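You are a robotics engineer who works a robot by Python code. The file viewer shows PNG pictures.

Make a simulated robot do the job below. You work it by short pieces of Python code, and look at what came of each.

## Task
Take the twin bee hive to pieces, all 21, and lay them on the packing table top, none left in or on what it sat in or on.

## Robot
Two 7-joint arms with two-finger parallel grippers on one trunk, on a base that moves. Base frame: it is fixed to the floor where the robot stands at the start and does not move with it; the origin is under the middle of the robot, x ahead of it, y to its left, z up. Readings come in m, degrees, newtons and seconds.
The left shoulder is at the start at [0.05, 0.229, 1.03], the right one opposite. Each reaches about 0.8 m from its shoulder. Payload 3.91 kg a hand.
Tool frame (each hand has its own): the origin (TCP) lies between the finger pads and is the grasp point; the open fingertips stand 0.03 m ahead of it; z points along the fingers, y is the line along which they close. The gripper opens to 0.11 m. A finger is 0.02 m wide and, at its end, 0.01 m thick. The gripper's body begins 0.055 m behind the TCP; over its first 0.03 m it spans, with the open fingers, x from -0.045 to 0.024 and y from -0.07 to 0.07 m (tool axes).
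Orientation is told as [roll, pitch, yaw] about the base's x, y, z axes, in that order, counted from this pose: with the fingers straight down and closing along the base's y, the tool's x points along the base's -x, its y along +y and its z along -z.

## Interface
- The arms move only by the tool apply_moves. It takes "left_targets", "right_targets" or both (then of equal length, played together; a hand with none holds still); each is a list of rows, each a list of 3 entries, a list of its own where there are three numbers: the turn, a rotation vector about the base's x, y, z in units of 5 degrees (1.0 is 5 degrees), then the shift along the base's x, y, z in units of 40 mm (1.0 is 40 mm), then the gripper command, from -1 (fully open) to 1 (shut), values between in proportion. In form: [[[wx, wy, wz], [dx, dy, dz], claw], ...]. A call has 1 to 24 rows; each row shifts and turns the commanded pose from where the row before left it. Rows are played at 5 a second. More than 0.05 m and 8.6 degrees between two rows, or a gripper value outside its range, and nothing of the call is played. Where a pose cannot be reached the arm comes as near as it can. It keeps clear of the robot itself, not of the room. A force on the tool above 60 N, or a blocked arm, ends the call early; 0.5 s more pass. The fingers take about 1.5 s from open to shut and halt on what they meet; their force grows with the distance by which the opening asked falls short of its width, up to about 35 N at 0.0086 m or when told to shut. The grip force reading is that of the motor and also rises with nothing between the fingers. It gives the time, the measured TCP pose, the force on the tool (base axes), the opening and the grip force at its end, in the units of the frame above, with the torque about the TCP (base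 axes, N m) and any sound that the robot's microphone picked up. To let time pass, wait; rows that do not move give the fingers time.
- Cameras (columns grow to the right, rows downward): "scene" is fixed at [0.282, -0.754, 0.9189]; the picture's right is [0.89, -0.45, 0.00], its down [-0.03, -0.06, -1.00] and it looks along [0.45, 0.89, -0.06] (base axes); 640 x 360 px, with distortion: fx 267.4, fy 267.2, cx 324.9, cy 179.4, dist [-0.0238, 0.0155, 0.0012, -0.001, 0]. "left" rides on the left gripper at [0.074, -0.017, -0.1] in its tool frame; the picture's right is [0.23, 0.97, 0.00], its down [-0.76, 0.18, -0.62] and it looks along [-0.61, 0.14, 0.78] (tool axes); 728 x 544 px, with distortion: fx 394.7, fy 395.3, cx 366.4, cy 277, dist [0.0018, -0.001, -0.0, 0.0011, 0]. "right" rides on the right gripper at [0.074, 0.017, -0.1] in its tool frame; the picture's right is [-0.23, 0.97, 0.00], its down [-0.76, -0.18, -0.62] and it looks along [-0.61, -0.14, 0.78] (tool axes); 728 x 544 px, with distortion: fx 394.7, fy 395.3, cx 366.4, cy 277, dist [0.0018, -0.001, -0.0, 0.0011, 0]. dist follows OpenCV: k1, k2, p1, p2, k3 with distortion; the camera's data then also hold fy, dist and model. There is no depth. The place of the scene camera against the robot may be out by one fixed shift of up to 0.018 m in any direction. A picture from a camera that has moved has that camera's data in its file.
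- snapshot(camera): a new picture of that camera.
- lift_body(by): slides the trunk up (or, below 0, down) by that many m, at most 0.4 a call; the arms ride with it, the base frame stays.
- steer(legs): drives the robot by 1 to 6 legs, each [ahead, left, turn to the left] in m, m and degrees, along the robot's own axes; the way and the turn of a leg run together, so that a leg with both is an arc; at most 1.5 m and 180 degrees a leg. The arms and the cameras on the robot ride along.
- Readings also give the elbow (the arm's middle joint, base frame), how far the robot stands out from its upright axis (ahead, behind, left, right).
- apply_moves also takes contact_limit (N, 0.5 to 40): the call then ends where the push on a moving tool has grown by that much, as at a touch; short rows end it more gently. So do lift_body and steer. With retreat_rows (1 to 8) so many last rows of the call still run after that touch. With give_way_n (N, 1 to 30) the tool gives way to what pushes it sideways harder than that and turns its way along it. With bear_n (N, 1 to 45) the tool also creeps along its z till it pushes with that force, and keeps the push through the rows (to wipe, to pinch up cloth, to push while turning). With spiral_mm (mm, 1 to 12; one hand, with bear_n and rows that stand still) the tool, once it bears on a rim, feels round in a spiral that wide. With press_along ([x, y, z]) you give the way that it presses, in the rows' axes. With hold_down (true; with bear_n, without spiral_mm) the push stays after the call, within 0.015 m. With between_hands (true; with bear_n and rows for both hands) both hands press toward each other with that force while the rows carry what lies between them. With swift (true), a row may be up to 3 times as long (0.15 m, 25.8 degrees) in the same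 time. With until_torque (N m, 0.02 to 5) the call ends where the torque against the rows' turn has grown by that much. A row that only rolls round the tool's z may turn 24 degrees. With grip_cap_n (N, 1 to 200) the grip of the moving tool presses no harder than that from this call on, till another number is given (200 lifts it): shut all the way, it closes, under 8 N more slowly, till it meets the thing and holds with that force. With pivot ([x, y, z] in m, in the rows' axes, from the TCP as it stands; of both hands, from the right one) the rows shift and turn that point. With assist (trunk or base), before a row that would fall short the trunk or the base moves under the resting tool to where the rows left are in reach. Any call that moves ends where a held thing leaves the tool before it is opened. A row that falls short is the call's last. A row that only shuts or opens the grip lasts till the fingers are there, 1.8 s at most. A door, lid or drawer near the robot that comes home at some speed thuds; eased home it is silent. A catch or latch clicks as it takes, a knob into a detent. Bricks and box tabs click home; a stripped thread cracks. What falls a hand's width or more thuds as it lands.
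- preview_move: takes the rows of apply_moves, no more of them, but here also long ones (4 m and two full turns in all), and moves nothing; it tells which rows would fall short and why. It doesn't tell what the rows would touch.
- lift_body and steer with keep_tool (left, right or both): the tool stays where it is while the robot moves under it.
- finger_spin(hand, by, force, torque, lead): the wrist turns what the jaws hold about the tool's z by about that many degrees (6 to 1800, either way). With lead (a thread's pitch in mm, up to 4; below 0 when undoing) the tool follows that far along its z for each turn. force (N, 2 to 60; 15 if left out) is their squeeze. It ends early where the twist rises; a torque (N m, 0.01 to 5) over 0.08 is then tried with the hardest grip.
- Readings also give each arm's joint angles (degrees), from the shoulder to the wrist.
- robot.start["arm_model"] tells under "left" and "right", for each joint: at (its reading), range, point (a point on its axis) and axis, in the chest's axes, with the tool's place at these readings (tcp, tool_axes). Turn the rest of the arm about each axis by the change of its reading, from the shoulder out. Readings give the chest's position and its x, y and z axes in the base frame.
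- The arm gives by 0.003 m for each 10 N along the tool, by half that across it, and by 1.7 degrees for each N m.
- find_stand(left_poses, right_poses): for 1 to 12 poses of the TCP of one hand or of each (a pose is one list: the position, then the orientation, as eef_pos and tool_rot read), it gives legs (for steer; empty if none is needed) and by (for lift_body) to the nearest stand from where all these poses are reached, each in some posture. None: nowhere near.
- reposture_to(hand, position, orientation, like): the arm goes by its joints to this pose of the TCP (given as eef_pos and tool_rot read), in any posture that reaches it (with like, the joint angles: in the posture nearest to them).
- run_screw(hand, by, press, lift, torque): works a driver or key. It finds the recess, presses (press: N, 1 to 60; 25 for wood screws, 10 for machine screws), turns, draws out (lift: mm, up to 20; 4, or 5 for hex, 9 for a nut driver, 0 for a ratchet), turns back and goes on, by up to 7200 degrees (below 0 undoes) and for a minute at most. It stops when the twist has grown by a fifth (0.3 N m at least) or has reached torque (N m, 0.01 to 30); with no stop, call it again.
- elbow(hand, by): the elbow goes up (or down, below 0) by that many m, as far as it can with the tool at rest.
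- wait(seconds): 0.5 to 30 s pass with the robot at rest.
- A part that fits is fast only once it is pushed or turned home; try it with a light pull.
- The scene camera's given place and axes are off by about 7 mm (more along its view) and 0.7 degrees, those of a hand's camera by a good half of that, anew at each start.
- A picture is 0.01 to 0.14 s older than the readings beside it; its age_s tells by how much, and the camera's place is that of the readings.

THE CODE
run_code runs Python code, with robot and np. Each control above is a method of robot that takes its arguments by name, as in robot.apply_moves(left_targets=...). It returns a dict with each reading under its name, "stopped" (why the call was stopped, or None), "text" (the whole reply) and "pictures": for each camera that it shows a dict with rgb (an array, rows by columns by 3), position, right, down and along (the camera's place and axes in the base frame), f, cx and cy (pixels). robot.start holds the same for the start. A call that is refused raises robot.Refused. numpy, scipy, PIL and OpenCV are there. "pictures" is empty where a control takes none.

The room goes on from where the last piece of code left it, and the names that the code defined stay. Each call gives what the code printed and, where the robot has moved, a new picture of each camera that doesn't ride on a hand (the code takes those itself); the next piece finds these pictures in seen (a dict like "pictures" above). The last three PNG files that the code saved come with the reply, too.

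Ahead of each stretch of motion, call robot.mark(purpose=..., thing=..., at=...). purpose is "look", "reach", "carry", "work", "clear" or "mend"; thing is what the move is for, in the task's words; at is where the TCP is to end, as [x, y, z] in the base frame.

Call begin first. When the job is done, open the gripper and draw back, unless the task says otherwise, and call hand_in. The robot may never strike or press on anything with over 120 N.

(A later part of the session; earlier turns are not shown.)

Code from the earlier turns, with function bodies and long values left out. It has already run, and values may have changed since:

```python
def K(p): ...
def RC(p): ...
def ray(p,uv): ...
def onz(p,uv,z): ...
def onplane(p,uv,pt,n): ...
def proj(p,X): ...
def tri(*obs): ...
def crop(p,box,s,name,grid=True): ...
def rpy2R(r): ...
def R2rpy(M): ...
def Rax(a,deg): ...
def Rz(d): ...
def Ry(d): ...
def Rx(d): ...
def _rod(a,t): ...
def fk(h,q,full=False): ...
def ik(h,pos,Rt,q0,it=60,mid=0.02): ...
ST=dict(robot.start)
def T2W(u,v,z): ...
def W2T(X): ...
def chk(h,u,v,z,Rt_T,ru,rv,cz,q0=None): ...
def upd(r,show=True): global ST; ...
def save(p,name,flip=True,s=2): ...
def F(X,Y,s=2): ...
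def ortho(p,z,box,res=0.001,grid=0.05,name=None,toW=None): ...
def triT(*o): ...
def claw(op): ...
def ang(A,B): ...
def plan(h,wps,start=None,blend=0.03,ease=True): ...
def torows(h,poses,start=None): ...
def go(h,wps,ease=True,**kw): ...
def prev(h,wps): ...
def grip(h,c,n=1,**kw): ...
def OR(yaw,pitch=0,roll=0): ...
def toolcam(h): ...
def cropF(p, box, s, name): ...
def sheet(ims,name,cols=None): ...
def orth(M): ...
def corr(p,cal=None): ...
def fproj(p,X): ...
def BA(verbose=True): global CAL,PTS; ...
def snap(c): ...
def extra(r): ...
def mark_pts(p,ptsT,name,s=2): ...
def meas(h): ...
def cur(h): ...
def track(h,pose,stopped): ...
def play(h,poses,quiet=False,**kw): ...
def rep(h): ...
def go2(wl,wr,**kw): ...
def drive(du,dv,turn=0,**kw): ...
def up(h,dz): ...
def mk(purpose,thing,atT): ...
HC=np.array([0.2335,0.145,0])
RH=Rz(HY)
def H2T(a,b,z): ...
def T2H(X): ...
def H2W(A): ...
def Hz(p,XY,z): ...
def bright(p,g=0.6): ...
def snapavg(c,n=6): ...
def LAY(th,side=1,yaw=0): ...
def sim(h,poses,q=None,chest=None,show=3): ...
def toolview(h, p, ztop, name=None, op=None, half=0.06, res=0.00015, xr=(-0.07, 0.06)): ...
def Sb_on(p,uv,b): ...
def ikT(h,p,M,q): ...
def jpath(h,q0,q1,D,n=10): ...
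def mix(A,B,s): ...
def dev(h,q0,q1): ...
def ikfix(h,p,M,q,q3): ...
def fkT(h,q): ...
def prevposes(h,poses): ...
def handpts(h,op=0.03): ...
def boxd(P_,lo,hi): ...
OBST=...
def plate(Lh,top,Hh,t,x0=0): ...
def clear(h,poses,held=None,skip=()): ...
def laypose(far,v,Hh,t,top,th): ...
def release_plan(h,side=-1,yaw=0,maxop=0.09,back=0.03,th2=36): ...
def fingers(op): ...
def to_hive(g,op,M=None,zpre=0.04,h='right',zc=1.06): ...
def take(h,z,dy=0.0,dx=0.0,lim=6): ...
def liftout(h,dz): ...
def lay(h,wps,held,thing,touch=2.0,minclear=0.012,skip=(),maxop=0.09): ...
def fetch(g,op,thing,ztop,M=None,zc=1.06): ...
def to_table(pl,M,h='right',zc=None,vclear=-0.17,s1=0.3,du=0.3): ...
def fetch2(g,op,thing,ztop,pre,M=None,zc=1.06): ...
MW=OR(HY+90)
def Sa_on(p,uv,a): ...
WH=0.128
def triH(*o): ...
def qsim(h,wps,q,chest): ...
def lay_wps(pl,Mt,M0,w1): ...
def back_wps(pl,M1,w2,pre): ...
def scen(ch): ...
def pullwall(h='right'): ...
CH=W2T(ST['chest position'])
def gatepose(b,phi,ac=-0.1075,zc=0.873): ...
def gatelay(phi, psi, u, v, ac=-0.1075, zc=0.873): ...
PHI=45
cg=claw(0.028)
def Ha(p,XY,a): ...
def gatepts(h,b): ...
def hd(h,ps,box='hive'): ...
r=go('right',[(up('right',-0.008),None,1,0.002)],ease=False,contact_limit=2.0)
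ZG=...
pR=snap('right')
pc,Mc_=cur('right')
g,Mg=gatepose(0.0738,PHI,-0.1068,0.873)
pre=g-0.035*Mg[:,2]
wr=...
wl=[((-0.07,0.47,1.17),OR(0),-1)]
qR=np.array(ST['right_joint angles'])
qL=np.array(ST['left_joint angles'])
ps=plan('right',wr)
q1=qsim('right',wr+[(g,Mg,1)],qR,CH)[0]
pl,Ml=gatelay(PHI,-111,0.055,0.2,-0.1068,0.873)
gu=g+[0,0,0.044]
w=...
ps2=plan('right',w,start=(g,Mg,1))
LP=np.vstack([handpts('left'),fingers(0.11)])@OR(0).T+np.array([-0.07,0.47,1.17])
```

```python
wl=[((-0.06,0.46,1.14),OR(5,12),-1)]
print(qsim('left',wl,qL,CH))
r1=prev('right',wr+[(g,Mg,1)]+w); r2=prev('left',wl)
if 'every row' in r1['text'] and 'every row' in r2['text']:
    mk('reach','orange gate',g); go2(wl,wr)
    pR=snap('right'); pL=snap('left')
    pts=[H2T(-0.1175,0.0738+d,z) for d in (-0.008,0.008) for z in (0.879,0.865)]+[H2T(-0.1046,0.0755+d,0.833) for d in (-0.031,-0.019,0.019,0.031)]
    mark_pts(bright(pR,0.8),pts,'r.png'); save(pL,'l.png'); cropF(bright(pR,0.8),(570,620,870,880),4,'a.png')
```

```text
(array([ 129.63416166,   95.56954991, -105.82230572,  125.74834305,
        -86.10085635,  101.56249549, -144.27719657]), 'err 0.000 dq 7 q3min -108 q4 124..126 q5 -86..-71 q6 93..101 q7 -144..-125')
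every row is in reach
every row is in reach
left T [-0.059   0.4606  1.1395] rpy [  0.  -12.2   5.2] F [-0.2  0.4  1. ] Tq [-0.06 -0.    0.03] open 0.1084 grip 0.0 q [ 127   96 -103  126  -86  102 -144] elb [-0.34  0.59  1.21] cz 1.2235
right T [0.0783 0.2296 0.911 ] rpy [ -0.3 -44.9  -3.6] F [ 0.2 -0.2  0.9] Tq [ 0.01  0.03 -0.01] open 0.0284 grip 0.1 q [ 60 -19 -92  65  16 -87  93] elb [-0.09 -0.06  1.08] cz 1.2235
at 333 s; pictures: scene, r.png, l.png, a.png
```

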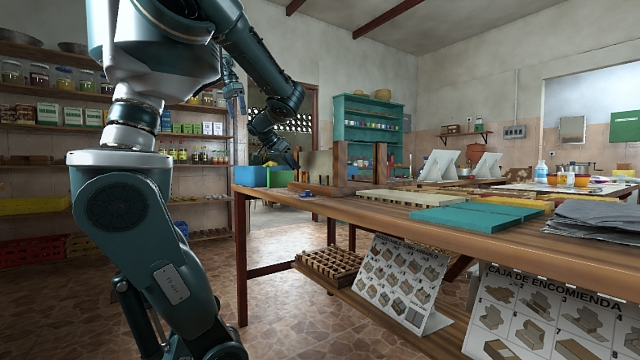

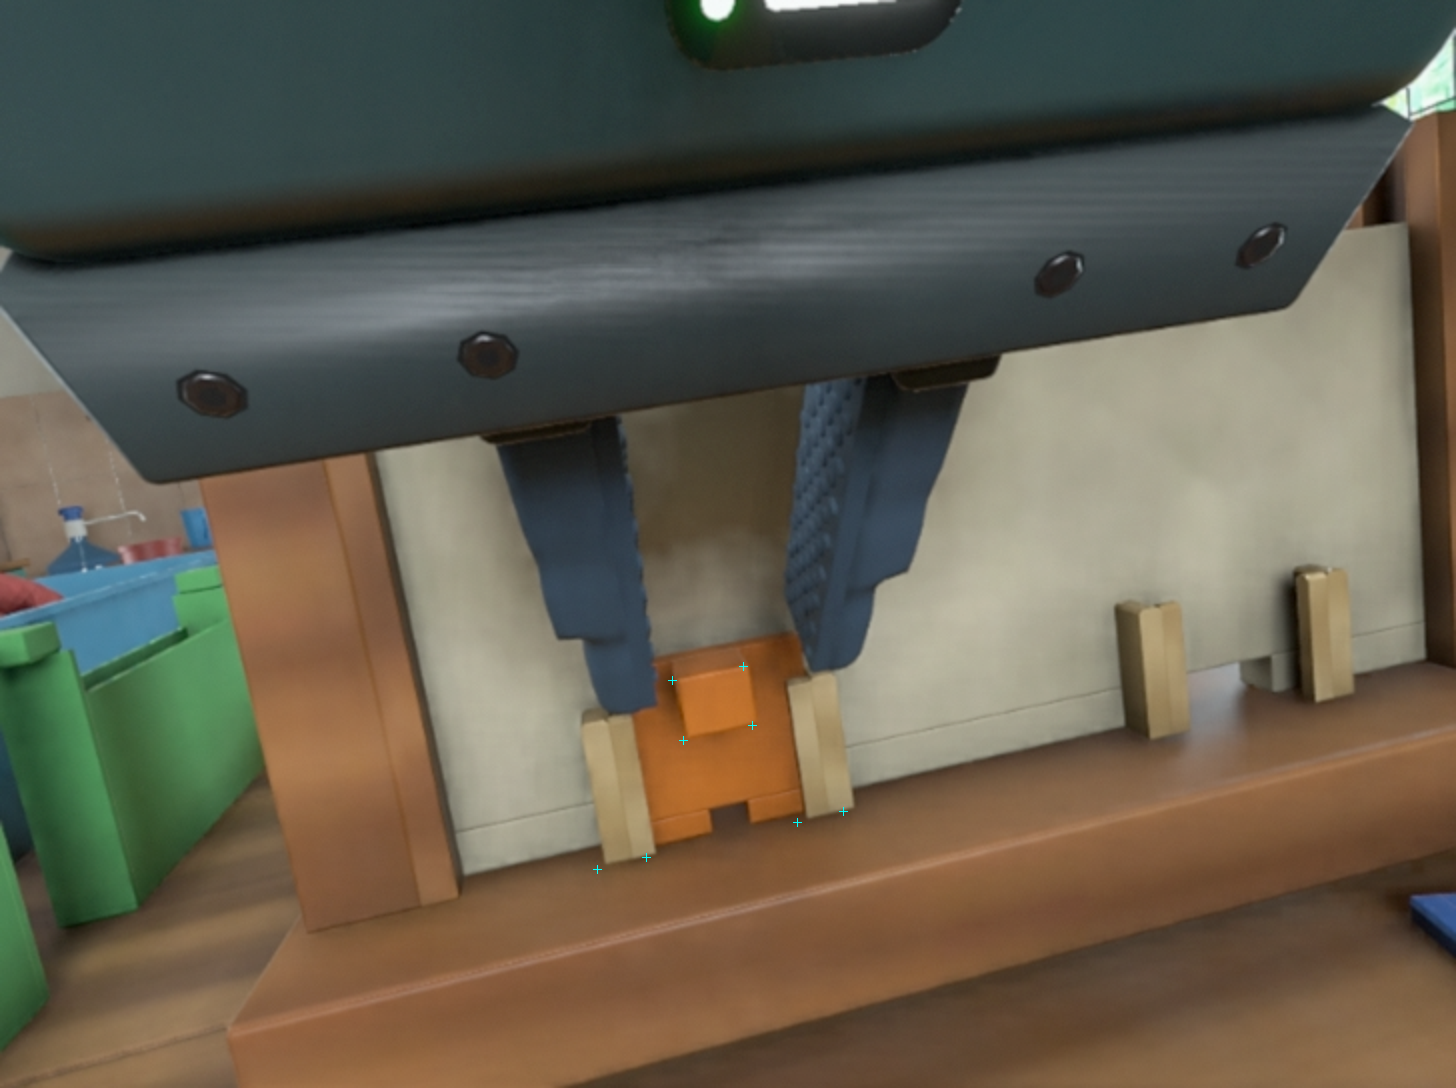

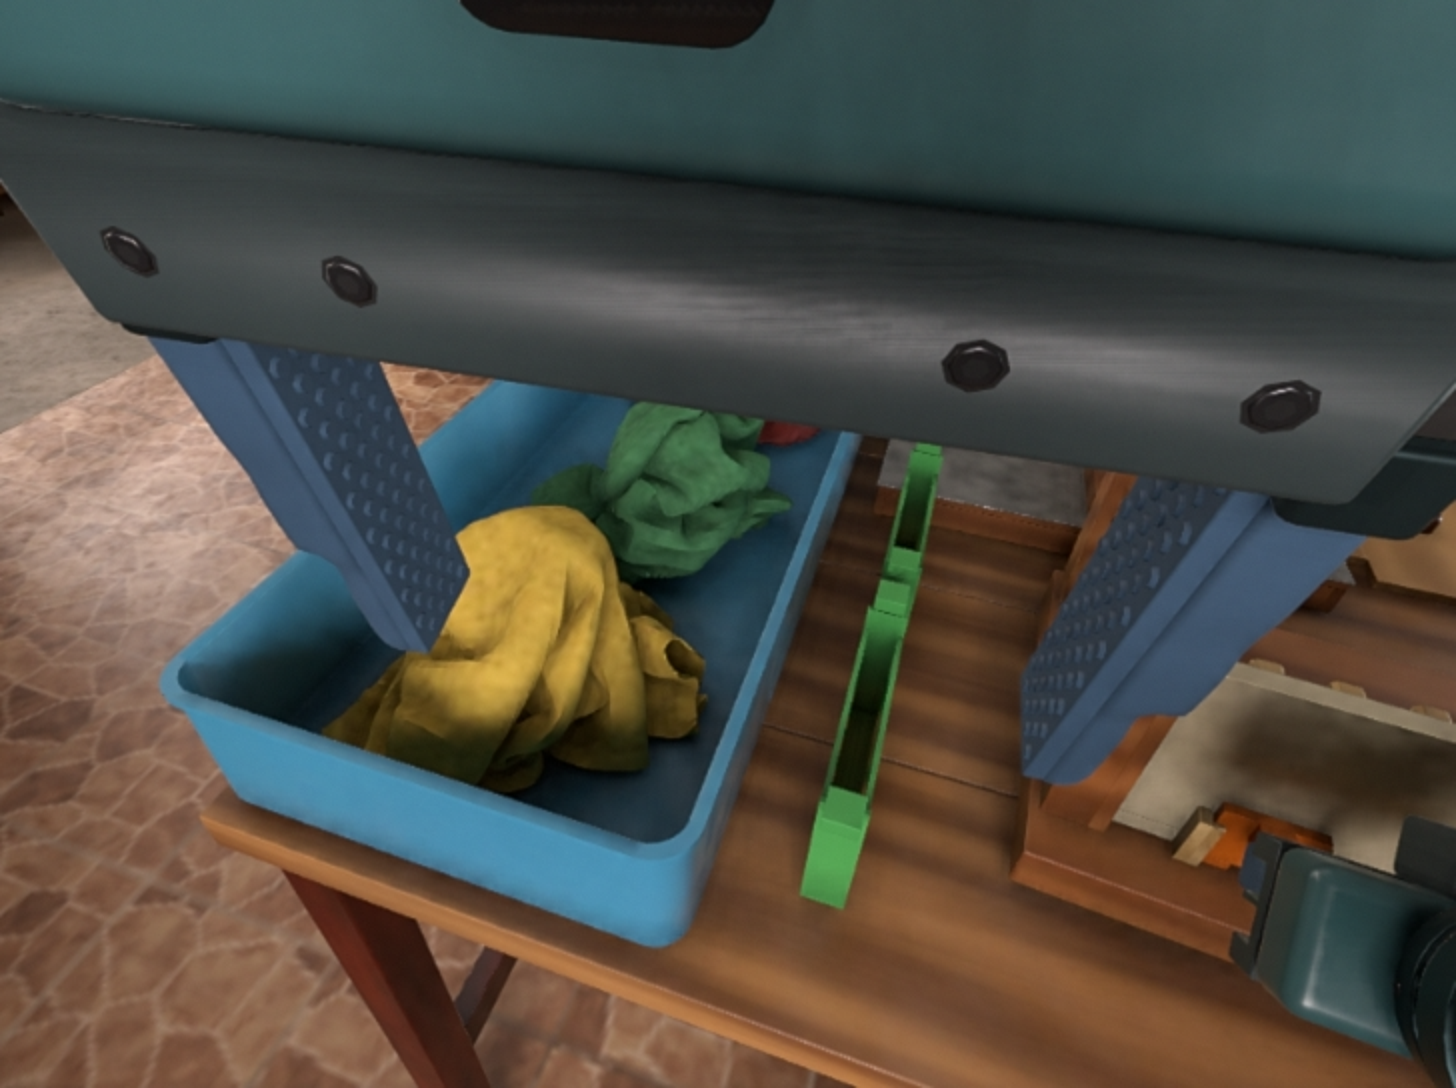

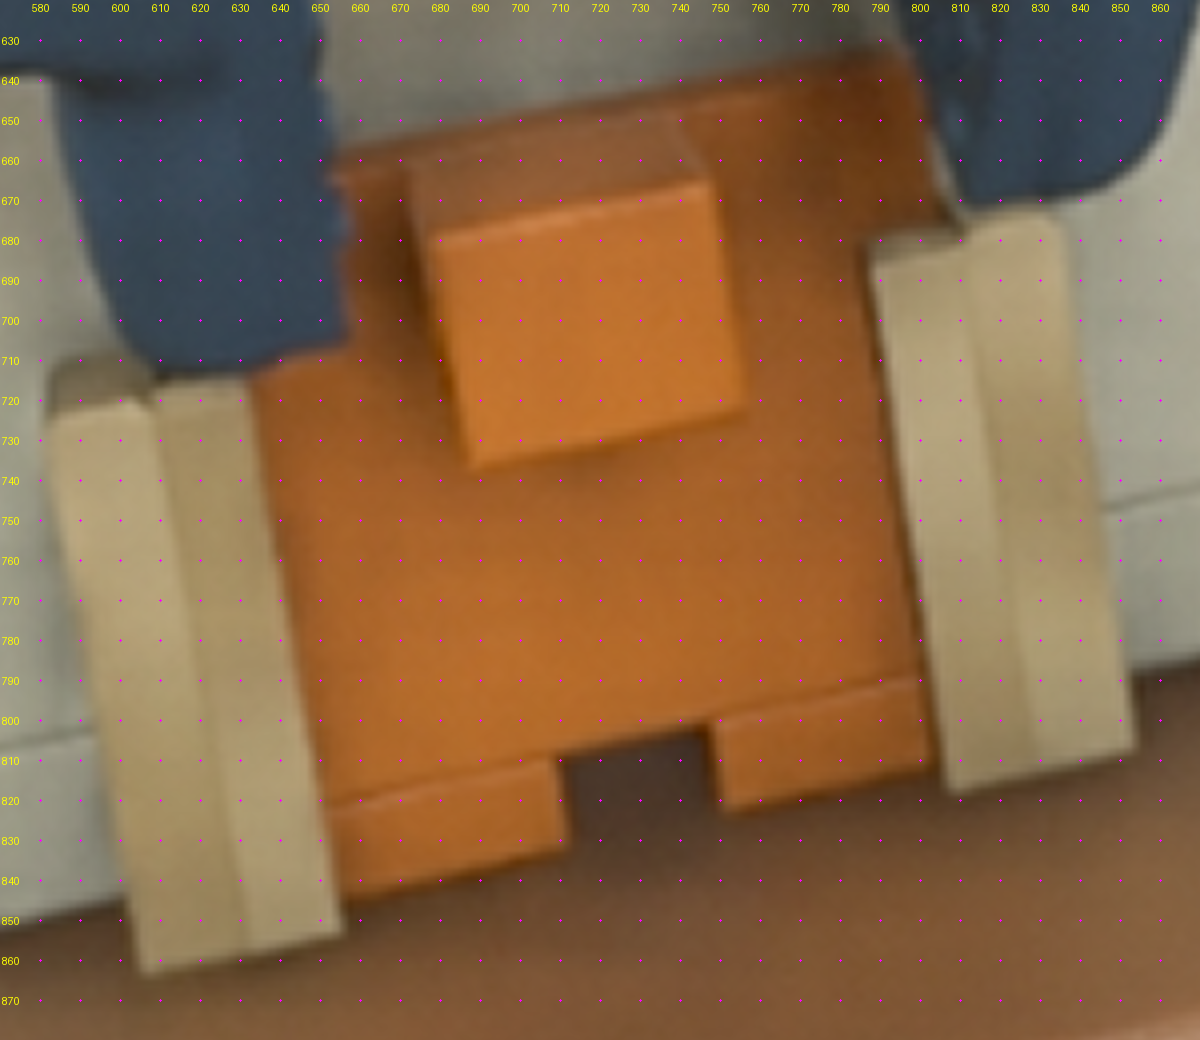

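```python
K=np.array([Ha(pR,XY,-0.1175) for XY in [(678,678),(748,665),(687,737),(756,722)]]); print(K); bo=K[:,1].mean(); print(bo)
g,Mg=gatepose(bo,PHI,-0.1068,0.8733); mk('reach','orange gate',g)
r=go('right',[(g-0.016*Mg[:,2],Mg,None,0.012),(g,Mg,None,0.008)],ease=False,contact_limit=3)
pc,Mc_=meas('right'); print('tip',T2H(pc+Mc_@[-0.01,0,0.03]))
if np.linalg.norm(pc-g)<0.003:
    grip('right',1); GP=gatepts('right',bo); pc,Mc_=meas('right'); tipH=T2H(pc+Mc_@[-0.01,0,0.03])
    if 0.012<ST['right_opening']<0.018:
        mk('work','orange gate',up('right',0.044))
        r=go('right',[(up('right',0.044),None,1,0.008)],ease=False,contact_limit=8)
pR=snap('right'); save(bright(pR,0.8),'r.png')
```

```text
[[-0.1175  0.0806  0.8794]
 [-0.1175  0.0647  0.8791]
 [-0.1175  0.0808  0.8657]
 [-0.1175  0.0649  0.8657]]
0.07275
right T [0.103  0.2279 0.8878] rpy [ -0.4 -44.9  -3.9] F [-0.6  0.7  0. ] Tq [-0.03  0.01  0.  ] open 0.0284 grip 0.1 q [ 59 -21 -94  57  16 -80  93] elb [-0.1  -0.05  1.08] cz 1.2249
tip [-0.107697    0.07347171  0.87360904]
right T [0.1027 0.2282 0.8879] rpy [ -0.3 -44.9  -3.9] F [-0.2  0.   0.1] Tq [-0.01  0.02  0.02] open 0.015 grip 34.9 q [ 59 -21 -94  57  16 -80  93] elb [-0.1  -0.05  1.08] cz 1.2249
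right T [0.1041 0.2297 0.9293] rpy [ -0.2 -44.7  -3.8] F [-1.3  1.1 -1.1] Tq [ 0.07  0.11 -0.03] open 0.015 grip 34.9 q [ 63 -20 -90  62  18 -85  90] elb [-0.09 -0.05  1.09] cz 1.2249
at 338 s; pictures: scene, r.png
```

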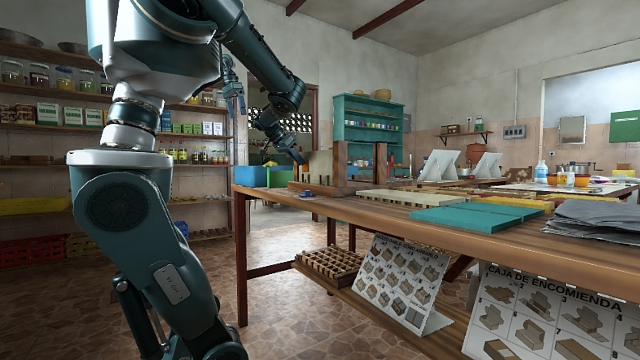

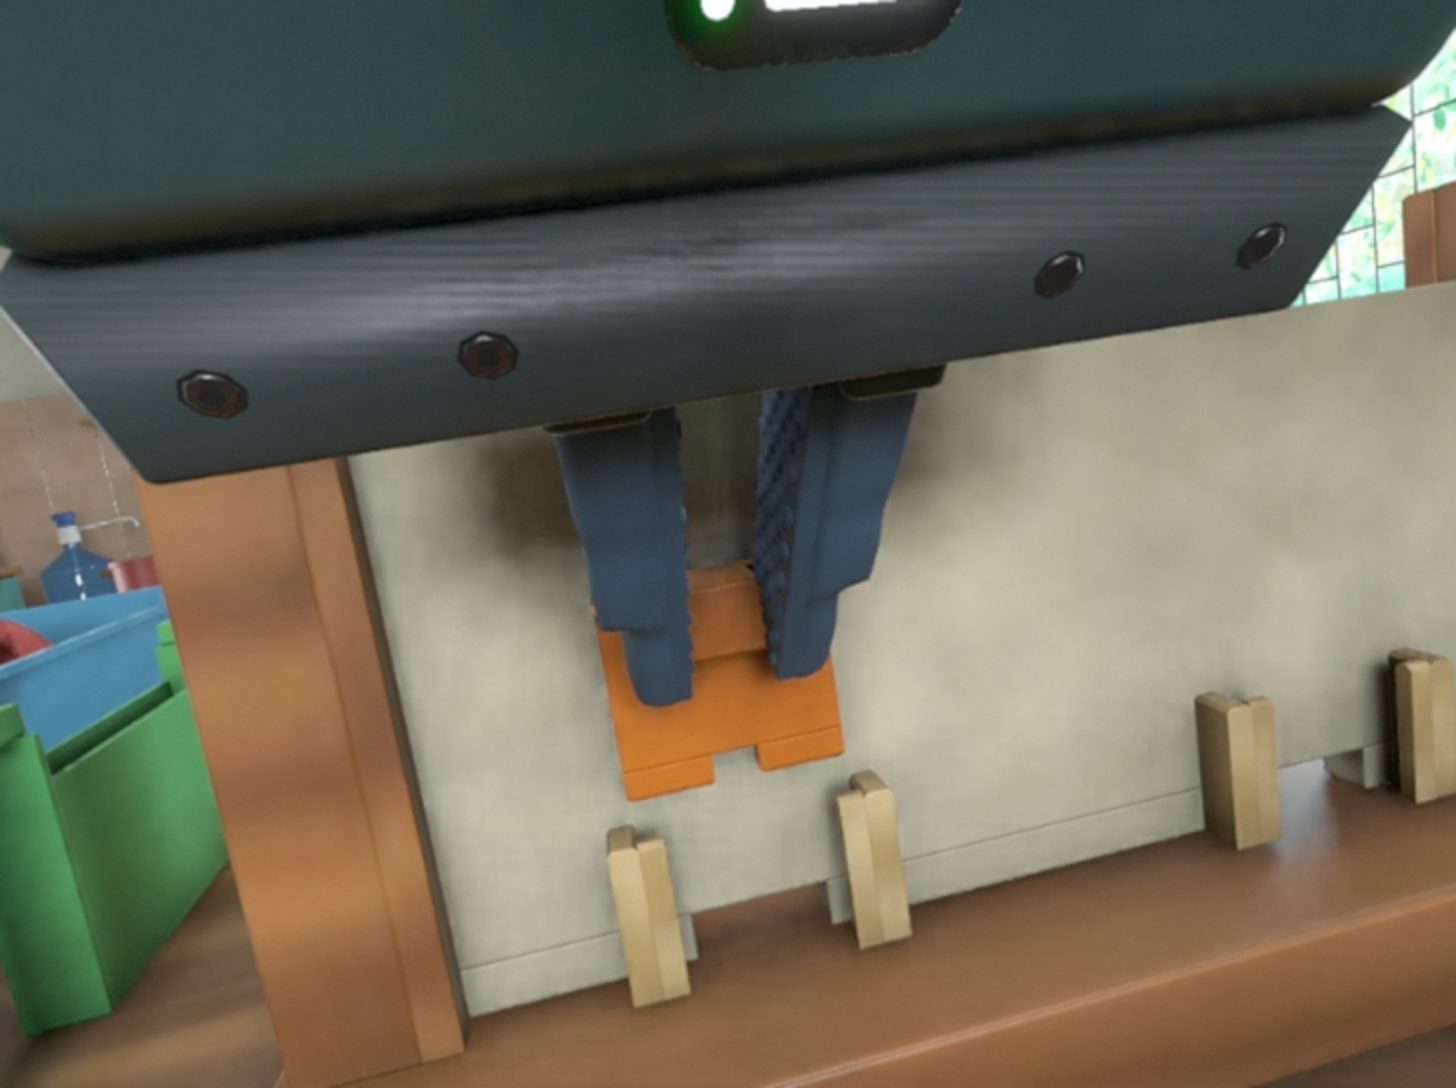

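```python
pc,Mc_=cur('right'); pl,Ml=gatelay(PHI,-111,0.055,0.2,tipH[0],tipH[2]); pl[2]=ZG+0.0008; print(pl)
w=[(pc+[-0.04,-0.002,0.003],mix(Mc_,Ml,0.12),1,0.025),((0.03,pl[1]+0.005,0.895),mix(Mc_,Ml,0.68),1),(pl+[-0.005,0,0.024],Ml,1,0.035),(pl+[0,0,0.006],Ml,1,0.015)]
OBST['bluegate']=('T',(0.018,0.043,0.8),(0.082,0.107,0.824)); clear('right',plan('right',w+[(pl,Ml,1)]),GP)
r=prev('right',w+[(pl+[0,0,-0.005],Ml)])
if 'every row' in r['text']:
    mk('carry','orange gate',pl); r=go('right',w)
    if not r['stopped']:
        r=go('right',[(up('right',-0.014),None,1,0.002)],ease=False,contact_limit=2.0)
        if r['stopped']: grip('right',claw(0.034))
        pR=snap('right'); save(bright(pR,0.8),'r.png'); save(snap('left'),'l.png')
```

```text
[0.04358564 0.17026458 0.8357    ]
clear {'hand-hive': (0.025, 19), 'hand-base': (0.014, 19), 'hand-table': (0.041, 19), 'hand-bluegate': (0.019, 19), 'held-hive': (0.0, 0), 'held-base': (0.02, 19), 'held-table': (0.0, 19)} of 20
every row is in reach
right T [0.0432 0.1696 0.8421] rpy [  -0.3   44.8 -111.4] F [ 0.6 -0.2 -0.1] Tq [ 0.03 -0.    0.02] open 0.015 grip 34.8 q [ 19  -1 -43  86  32 -61 151] elb [-0.23 -0.16  0.94] cz 1.2245
STOPPED stopped in row 4 (right hand): the force on the tool changed by as much as was asked; the 
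right T [0.043  0.1709 0.8381] rpy [-1.000e-01  4.490e+01 -1.113e+02] F [-0.2  0.7  0.7] Tq [ 0.05 -0.05  0.01] open 0.015 grip 35.0 q [ 19  -2 -42  86  33 -60 151] elb [-0.23 -0.16  0.94] cz 1.2245
right T [0.0429 0.1709 0.838 ] rpy [-1.000e-01  4.490e+01 -1.113e+02] F [ 0.8 -0.1  0.1] Tq [0.01 0.02 0.02] open 0.0337 grip 0.0 q [ 19  -2 -42  86  33 -60 151] elb [-0.23 -0.16  0.94] cz 1.2245
at 345 s; pictures: scene, r.png, l.png
```

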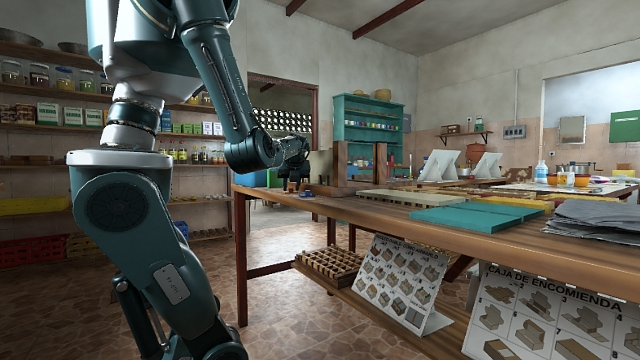

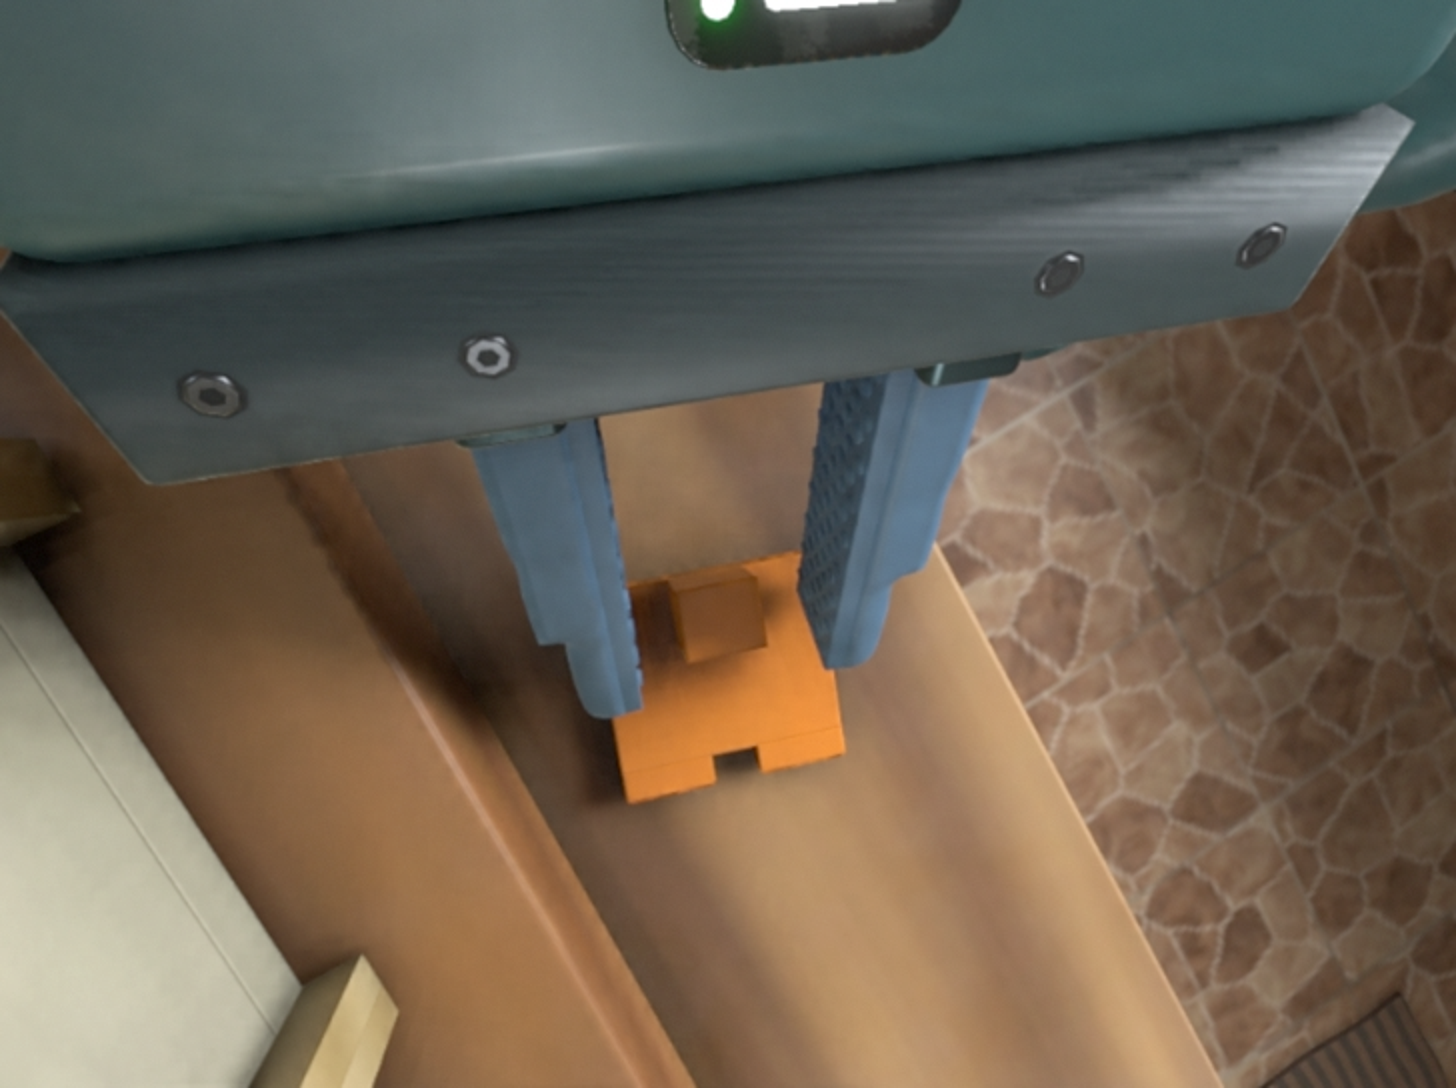

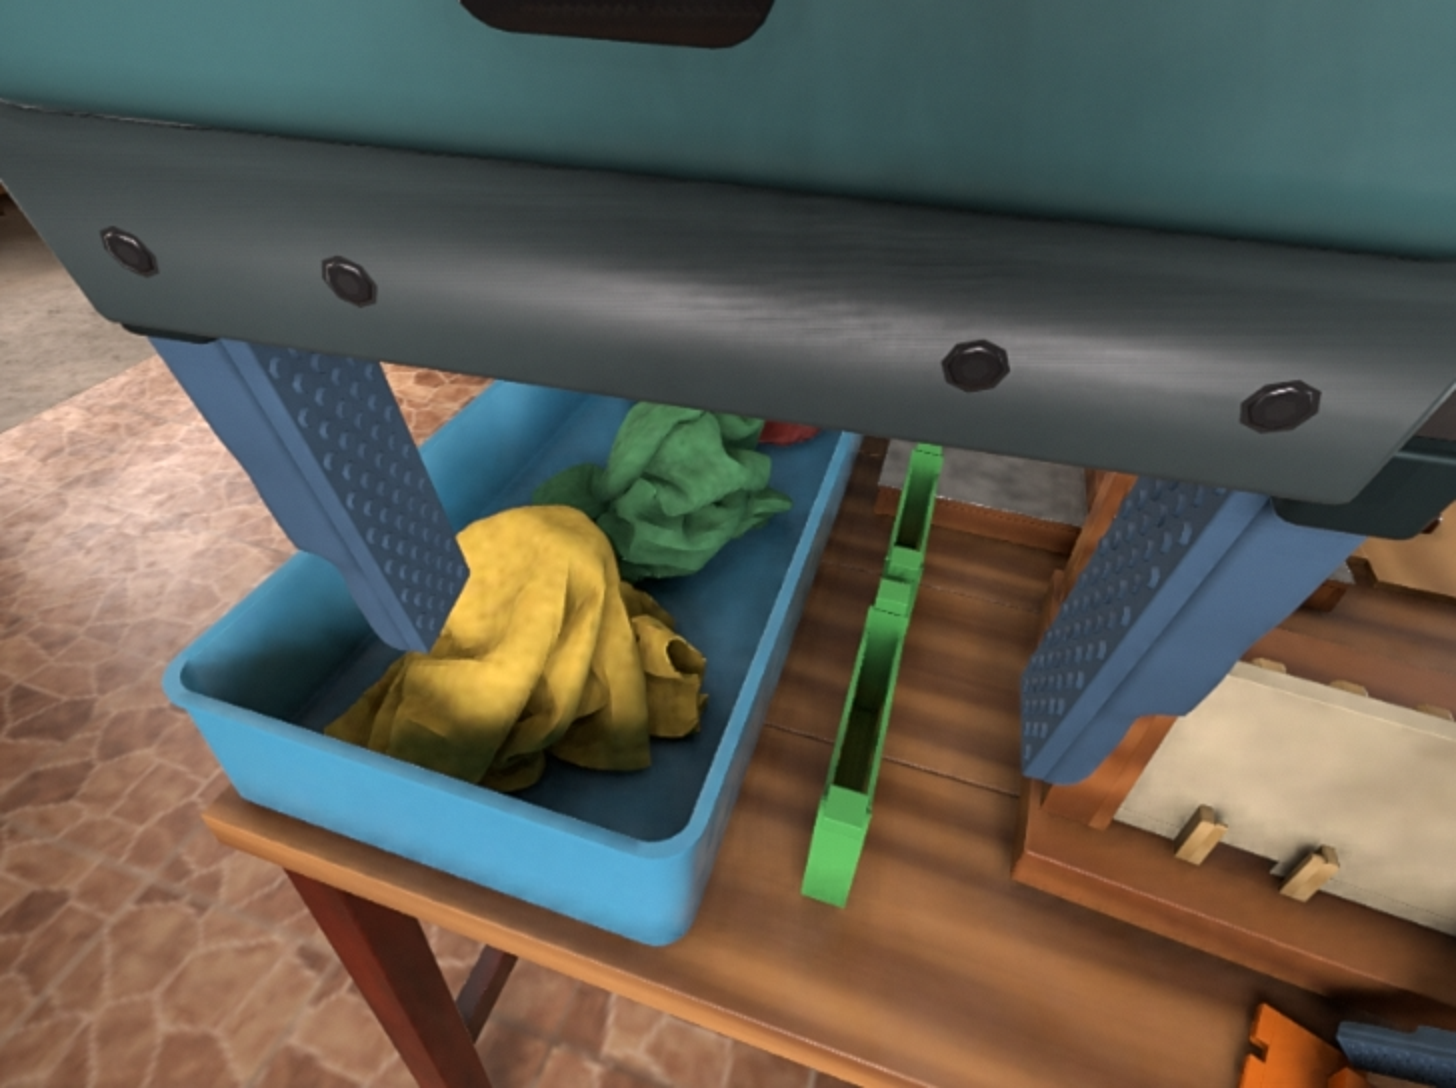

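```python
pc,Mc_=cur('right'); gf=H2T(-0.086,0,0.9695); pre=gf+[0,0,0.042]; cw=claw(0.036)
wr=[(pc+[-0.008,-0.008,0.03],Mc_,None,0.02),((0.025,0.15,0.93),OR(-65,-20),None),((0.04,0.14,1.01),OR(5,0),cw),((0.11,0.145,1.035),OR(65,0),cw),(pre,MW,cw,0.03)]
qR=np.array(ST['right_joint angles']); q1,t=qsim('right',wr+[(gf,MW,1)],qR,CH); print(q1.round(0),t)
ps=plan('right',wr); print(len(ps),hd('right',ps)); clear('right',ps,fingers(0.036))
LP=np.vstack([handpts('left'),fingers(0.11)])@cur('left')[1].T+cur('left')[0]
print(min(np.linalg.norm((handpts('right')@M.T+p)[:,None]-LP[None],axis=2).min() for p,M,c in ps))
Mt=LAY(21,-1); pl=laypose(0.144,-0.188,WH,0.022,0.0085,21)
wl_=[(gf+[0,0,0.178],MW,1),((0.13,-0.19,1.15),mix(MW,Mt,0.2),1),((0.10,-0.2,1.0),mix(MW,Mt,0.6),1),(pl+[0.005,0,0.06],Mt,1,0.035),(pl+[0,0,0.006],Mt,1,0.02)]
print(pl,qsim('right',wl_,q1,CH))
r=prev('right',wr+[(gf,MW,1)]+wl_)
```

```text
[ 78. -16. -79.  37.  72. -89. -34.] err 0.000 dq 11 q3min -78 q4 37..92 q5 31..72 q6 -107..-61 q7 -33..152
30 [27, 30, 31, 29, 27, 19, 13, 9, 8, 9, 9, 16, 26, 38, 50, 61, 74, 79, 82, 83, 85, 89, 92, 95, 98, 101, 98, 90, 83, 79]
clear {'hand-hive': (0.009, 8), 'hand-base': (0.022, 0), 'hand-table': (0.05, 0), 'hand-bluegate': (0.028, 0), 'held-hive': (0.0, 28), 'held-base': (0.025, 0), 'held-table': (0.014, 0), 'held-bluegate': (0.043, 0)} of 30
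0.1874820992188519
[ 0.02050832 -0.188       0.86118661] (array([ 32.44105886,  60.06362349, -90.33280134, 119.45976214,
       -41.01225069, -66.05023938,  19.65594376]), 'err 0.000 dq 20 q3min -90 q4 37..130 q5 -41..80 q6 -106..-64 q7 -38..19')
every row is in reach
at 345 s; pictures: scene
```

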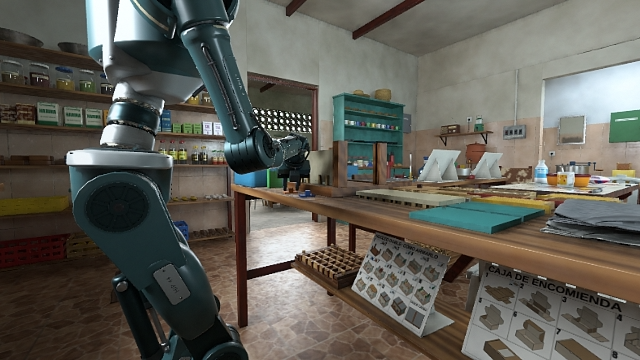

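```python
wr=[(pc+[-0.012,-0.008,0.032],Mc_,None,0.02),((0.012,0.15,0.95),OR(-68,-14),None),((0.045,0.14,1.02),OR(5,0),cw),((0.11,0.145,1.035),OR(62,0),cw),(pre,MW,cw,0.03)]
ps=plan('right',wr); print(len(ps),hd('right',ps),qsim('right',wr,qR,CH))
print([int(1000*float(boxd((fingers(0.036)@M.T+p-HC)@RH,*OBST['hive'][1:]))) for p,M,c in ps])
r=prev('right',wr+[(gf,MW,1)])
if 'every row' in r['text'] and min(hd('right',ps))>=18:
    mk('reach','front wall',gf); go('right',wr)
    pR=snap('right'); save(pR,'r.png'); toolview('right',pR,0.9615,'o.png')
```

```text
30 [27, 33, 35, 35, 36, 32, 28, 27, 26, 27, 30, 37, 45, 54, 63, 72, 82, 88, 90, 91, 92, 94, 97, 99, 101, 101, 97, 89, 82, 79] (array([ 81.90108291, -15.12507509, -76.5739761 ,  39.58147032,
        73.01676576, -93.69550452, -32.77243549]), 'err 0.000 dq 11 q3min -76 q4 39..93 q5 31..73 q6 -108..-61 q7 -32..152')
[53, 58, 64, 69, 74, 77, 78, 79, 81, 80, 78, 77, 77, 76, 76, 76, 77, 73, 64, 53, 42, 31, 22, 16, 16, 16, 12, 4, 0, 0]
every row is in reach
right T [0.1483 0.1501 1.0121] rpy [-0.1 -0.3 86.4] F [ 0.3 -0.1  0.2] Tq [-0.02  0.02  0.02] open 0.0354 grip 0.0 q [ 82 -15 -78  39  74 -93 -33] elb [-0.05 -0.08  1.19] cz 1.2262
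at 352 s; pictures: scene, r.png, o.png
```

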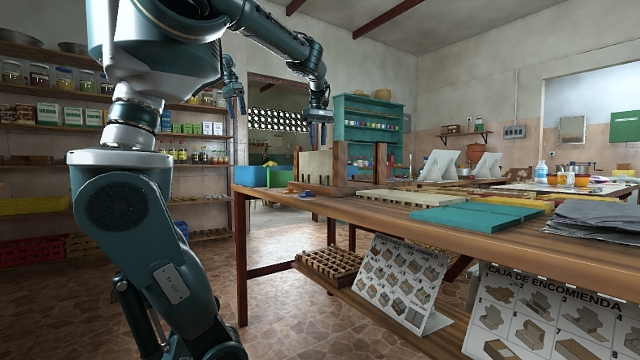

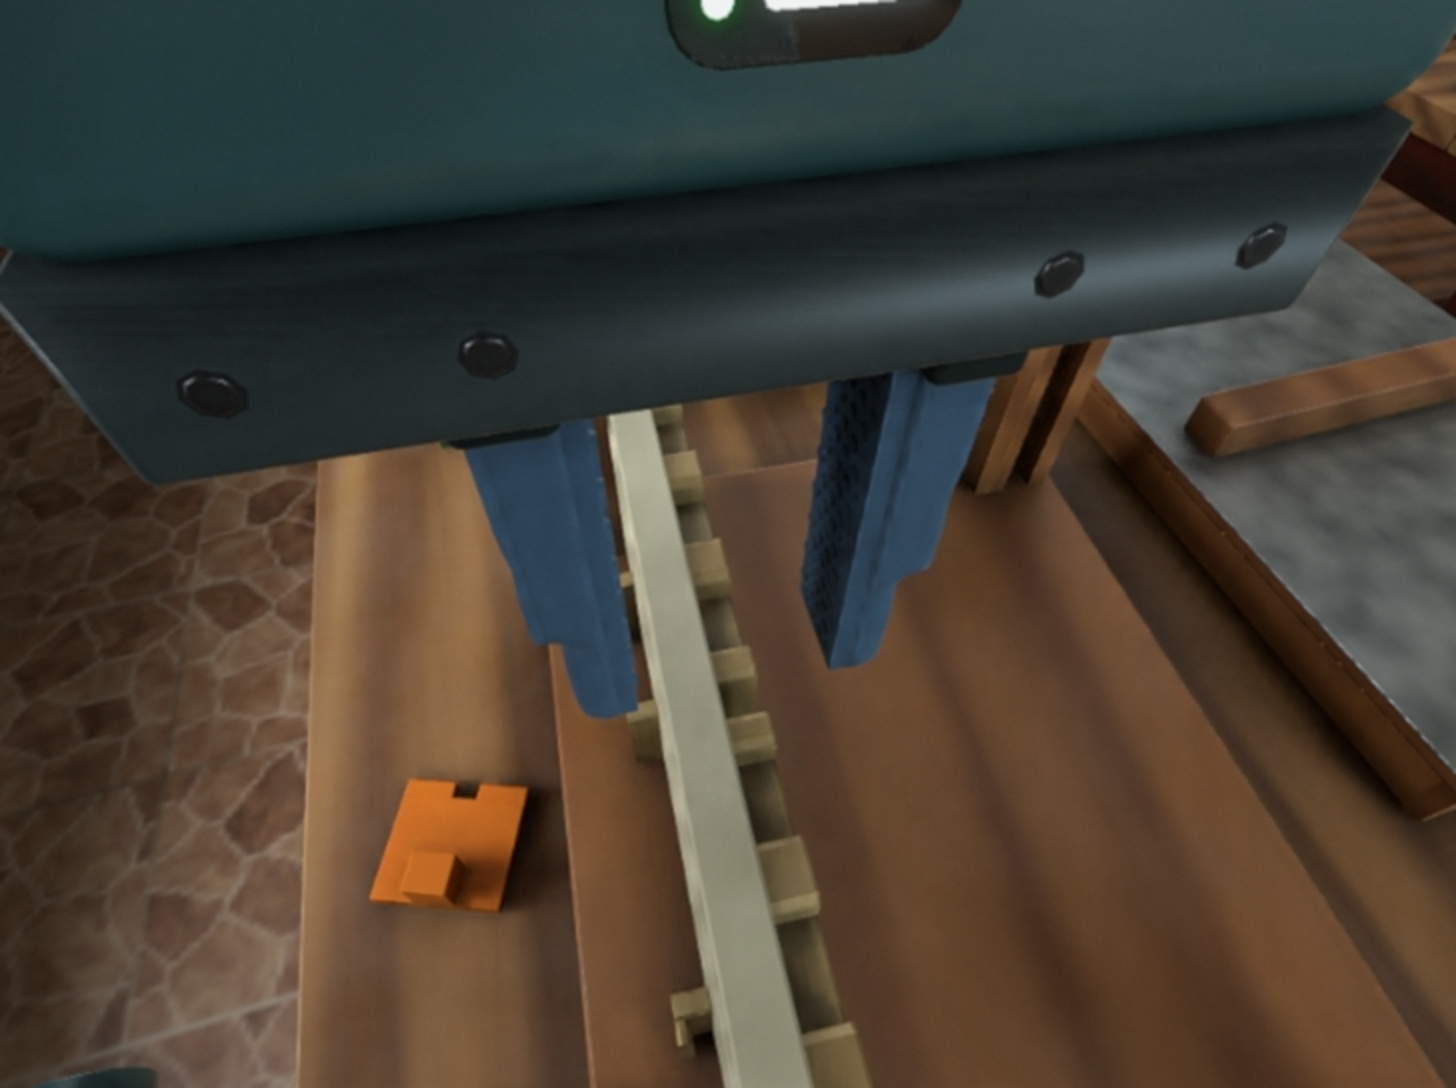

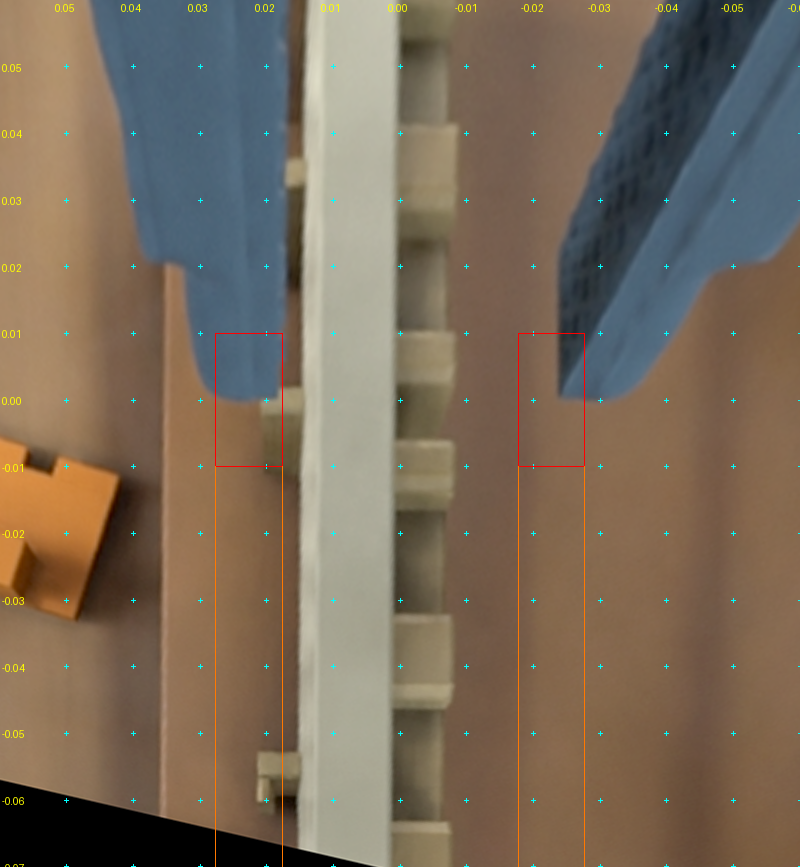

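```python
mk('reach','front wall',gf)
if take('right',0.9695,dy=0.0018):
    if 0.017<ST['right_opening']<0.025:
        w=pullwall(); mk('work','front wall',w[-1][0]); r=prev('right',w)
        if 'every row' in r['text']: r=go('right',w)
pR=snap('right'); save(pR,'r.png'); pL=snap('left'); save(pL,'l.png')
```

```text
right T [0.1463 0.1491 0.9668] rpy [-0.1 -0.2 86.3] F [ 0.  -0.4 -0.5] Tq [-0.01  0.05 -0.01] open 0.0215 grip 34.5 q [ 78 -15 -79  38  72 -89 -34] elb [-0.05 -0.07  1.17] cz 1.2262
every row is in reach
right T [0.1483 0.1499 1.1457] rpy [-0.1 -0.2 86.3] F [-0.  -0.7 -2.2] Tq [-0.03 -0.01  0.02] open 0.0215 grip 34.9 q [  96  -19  -70   32   78 -104  -36] elb [-0.05 -0.06  1.26] cz 1.2247
at 358 s; pictures: scene, r.png, l.png
```

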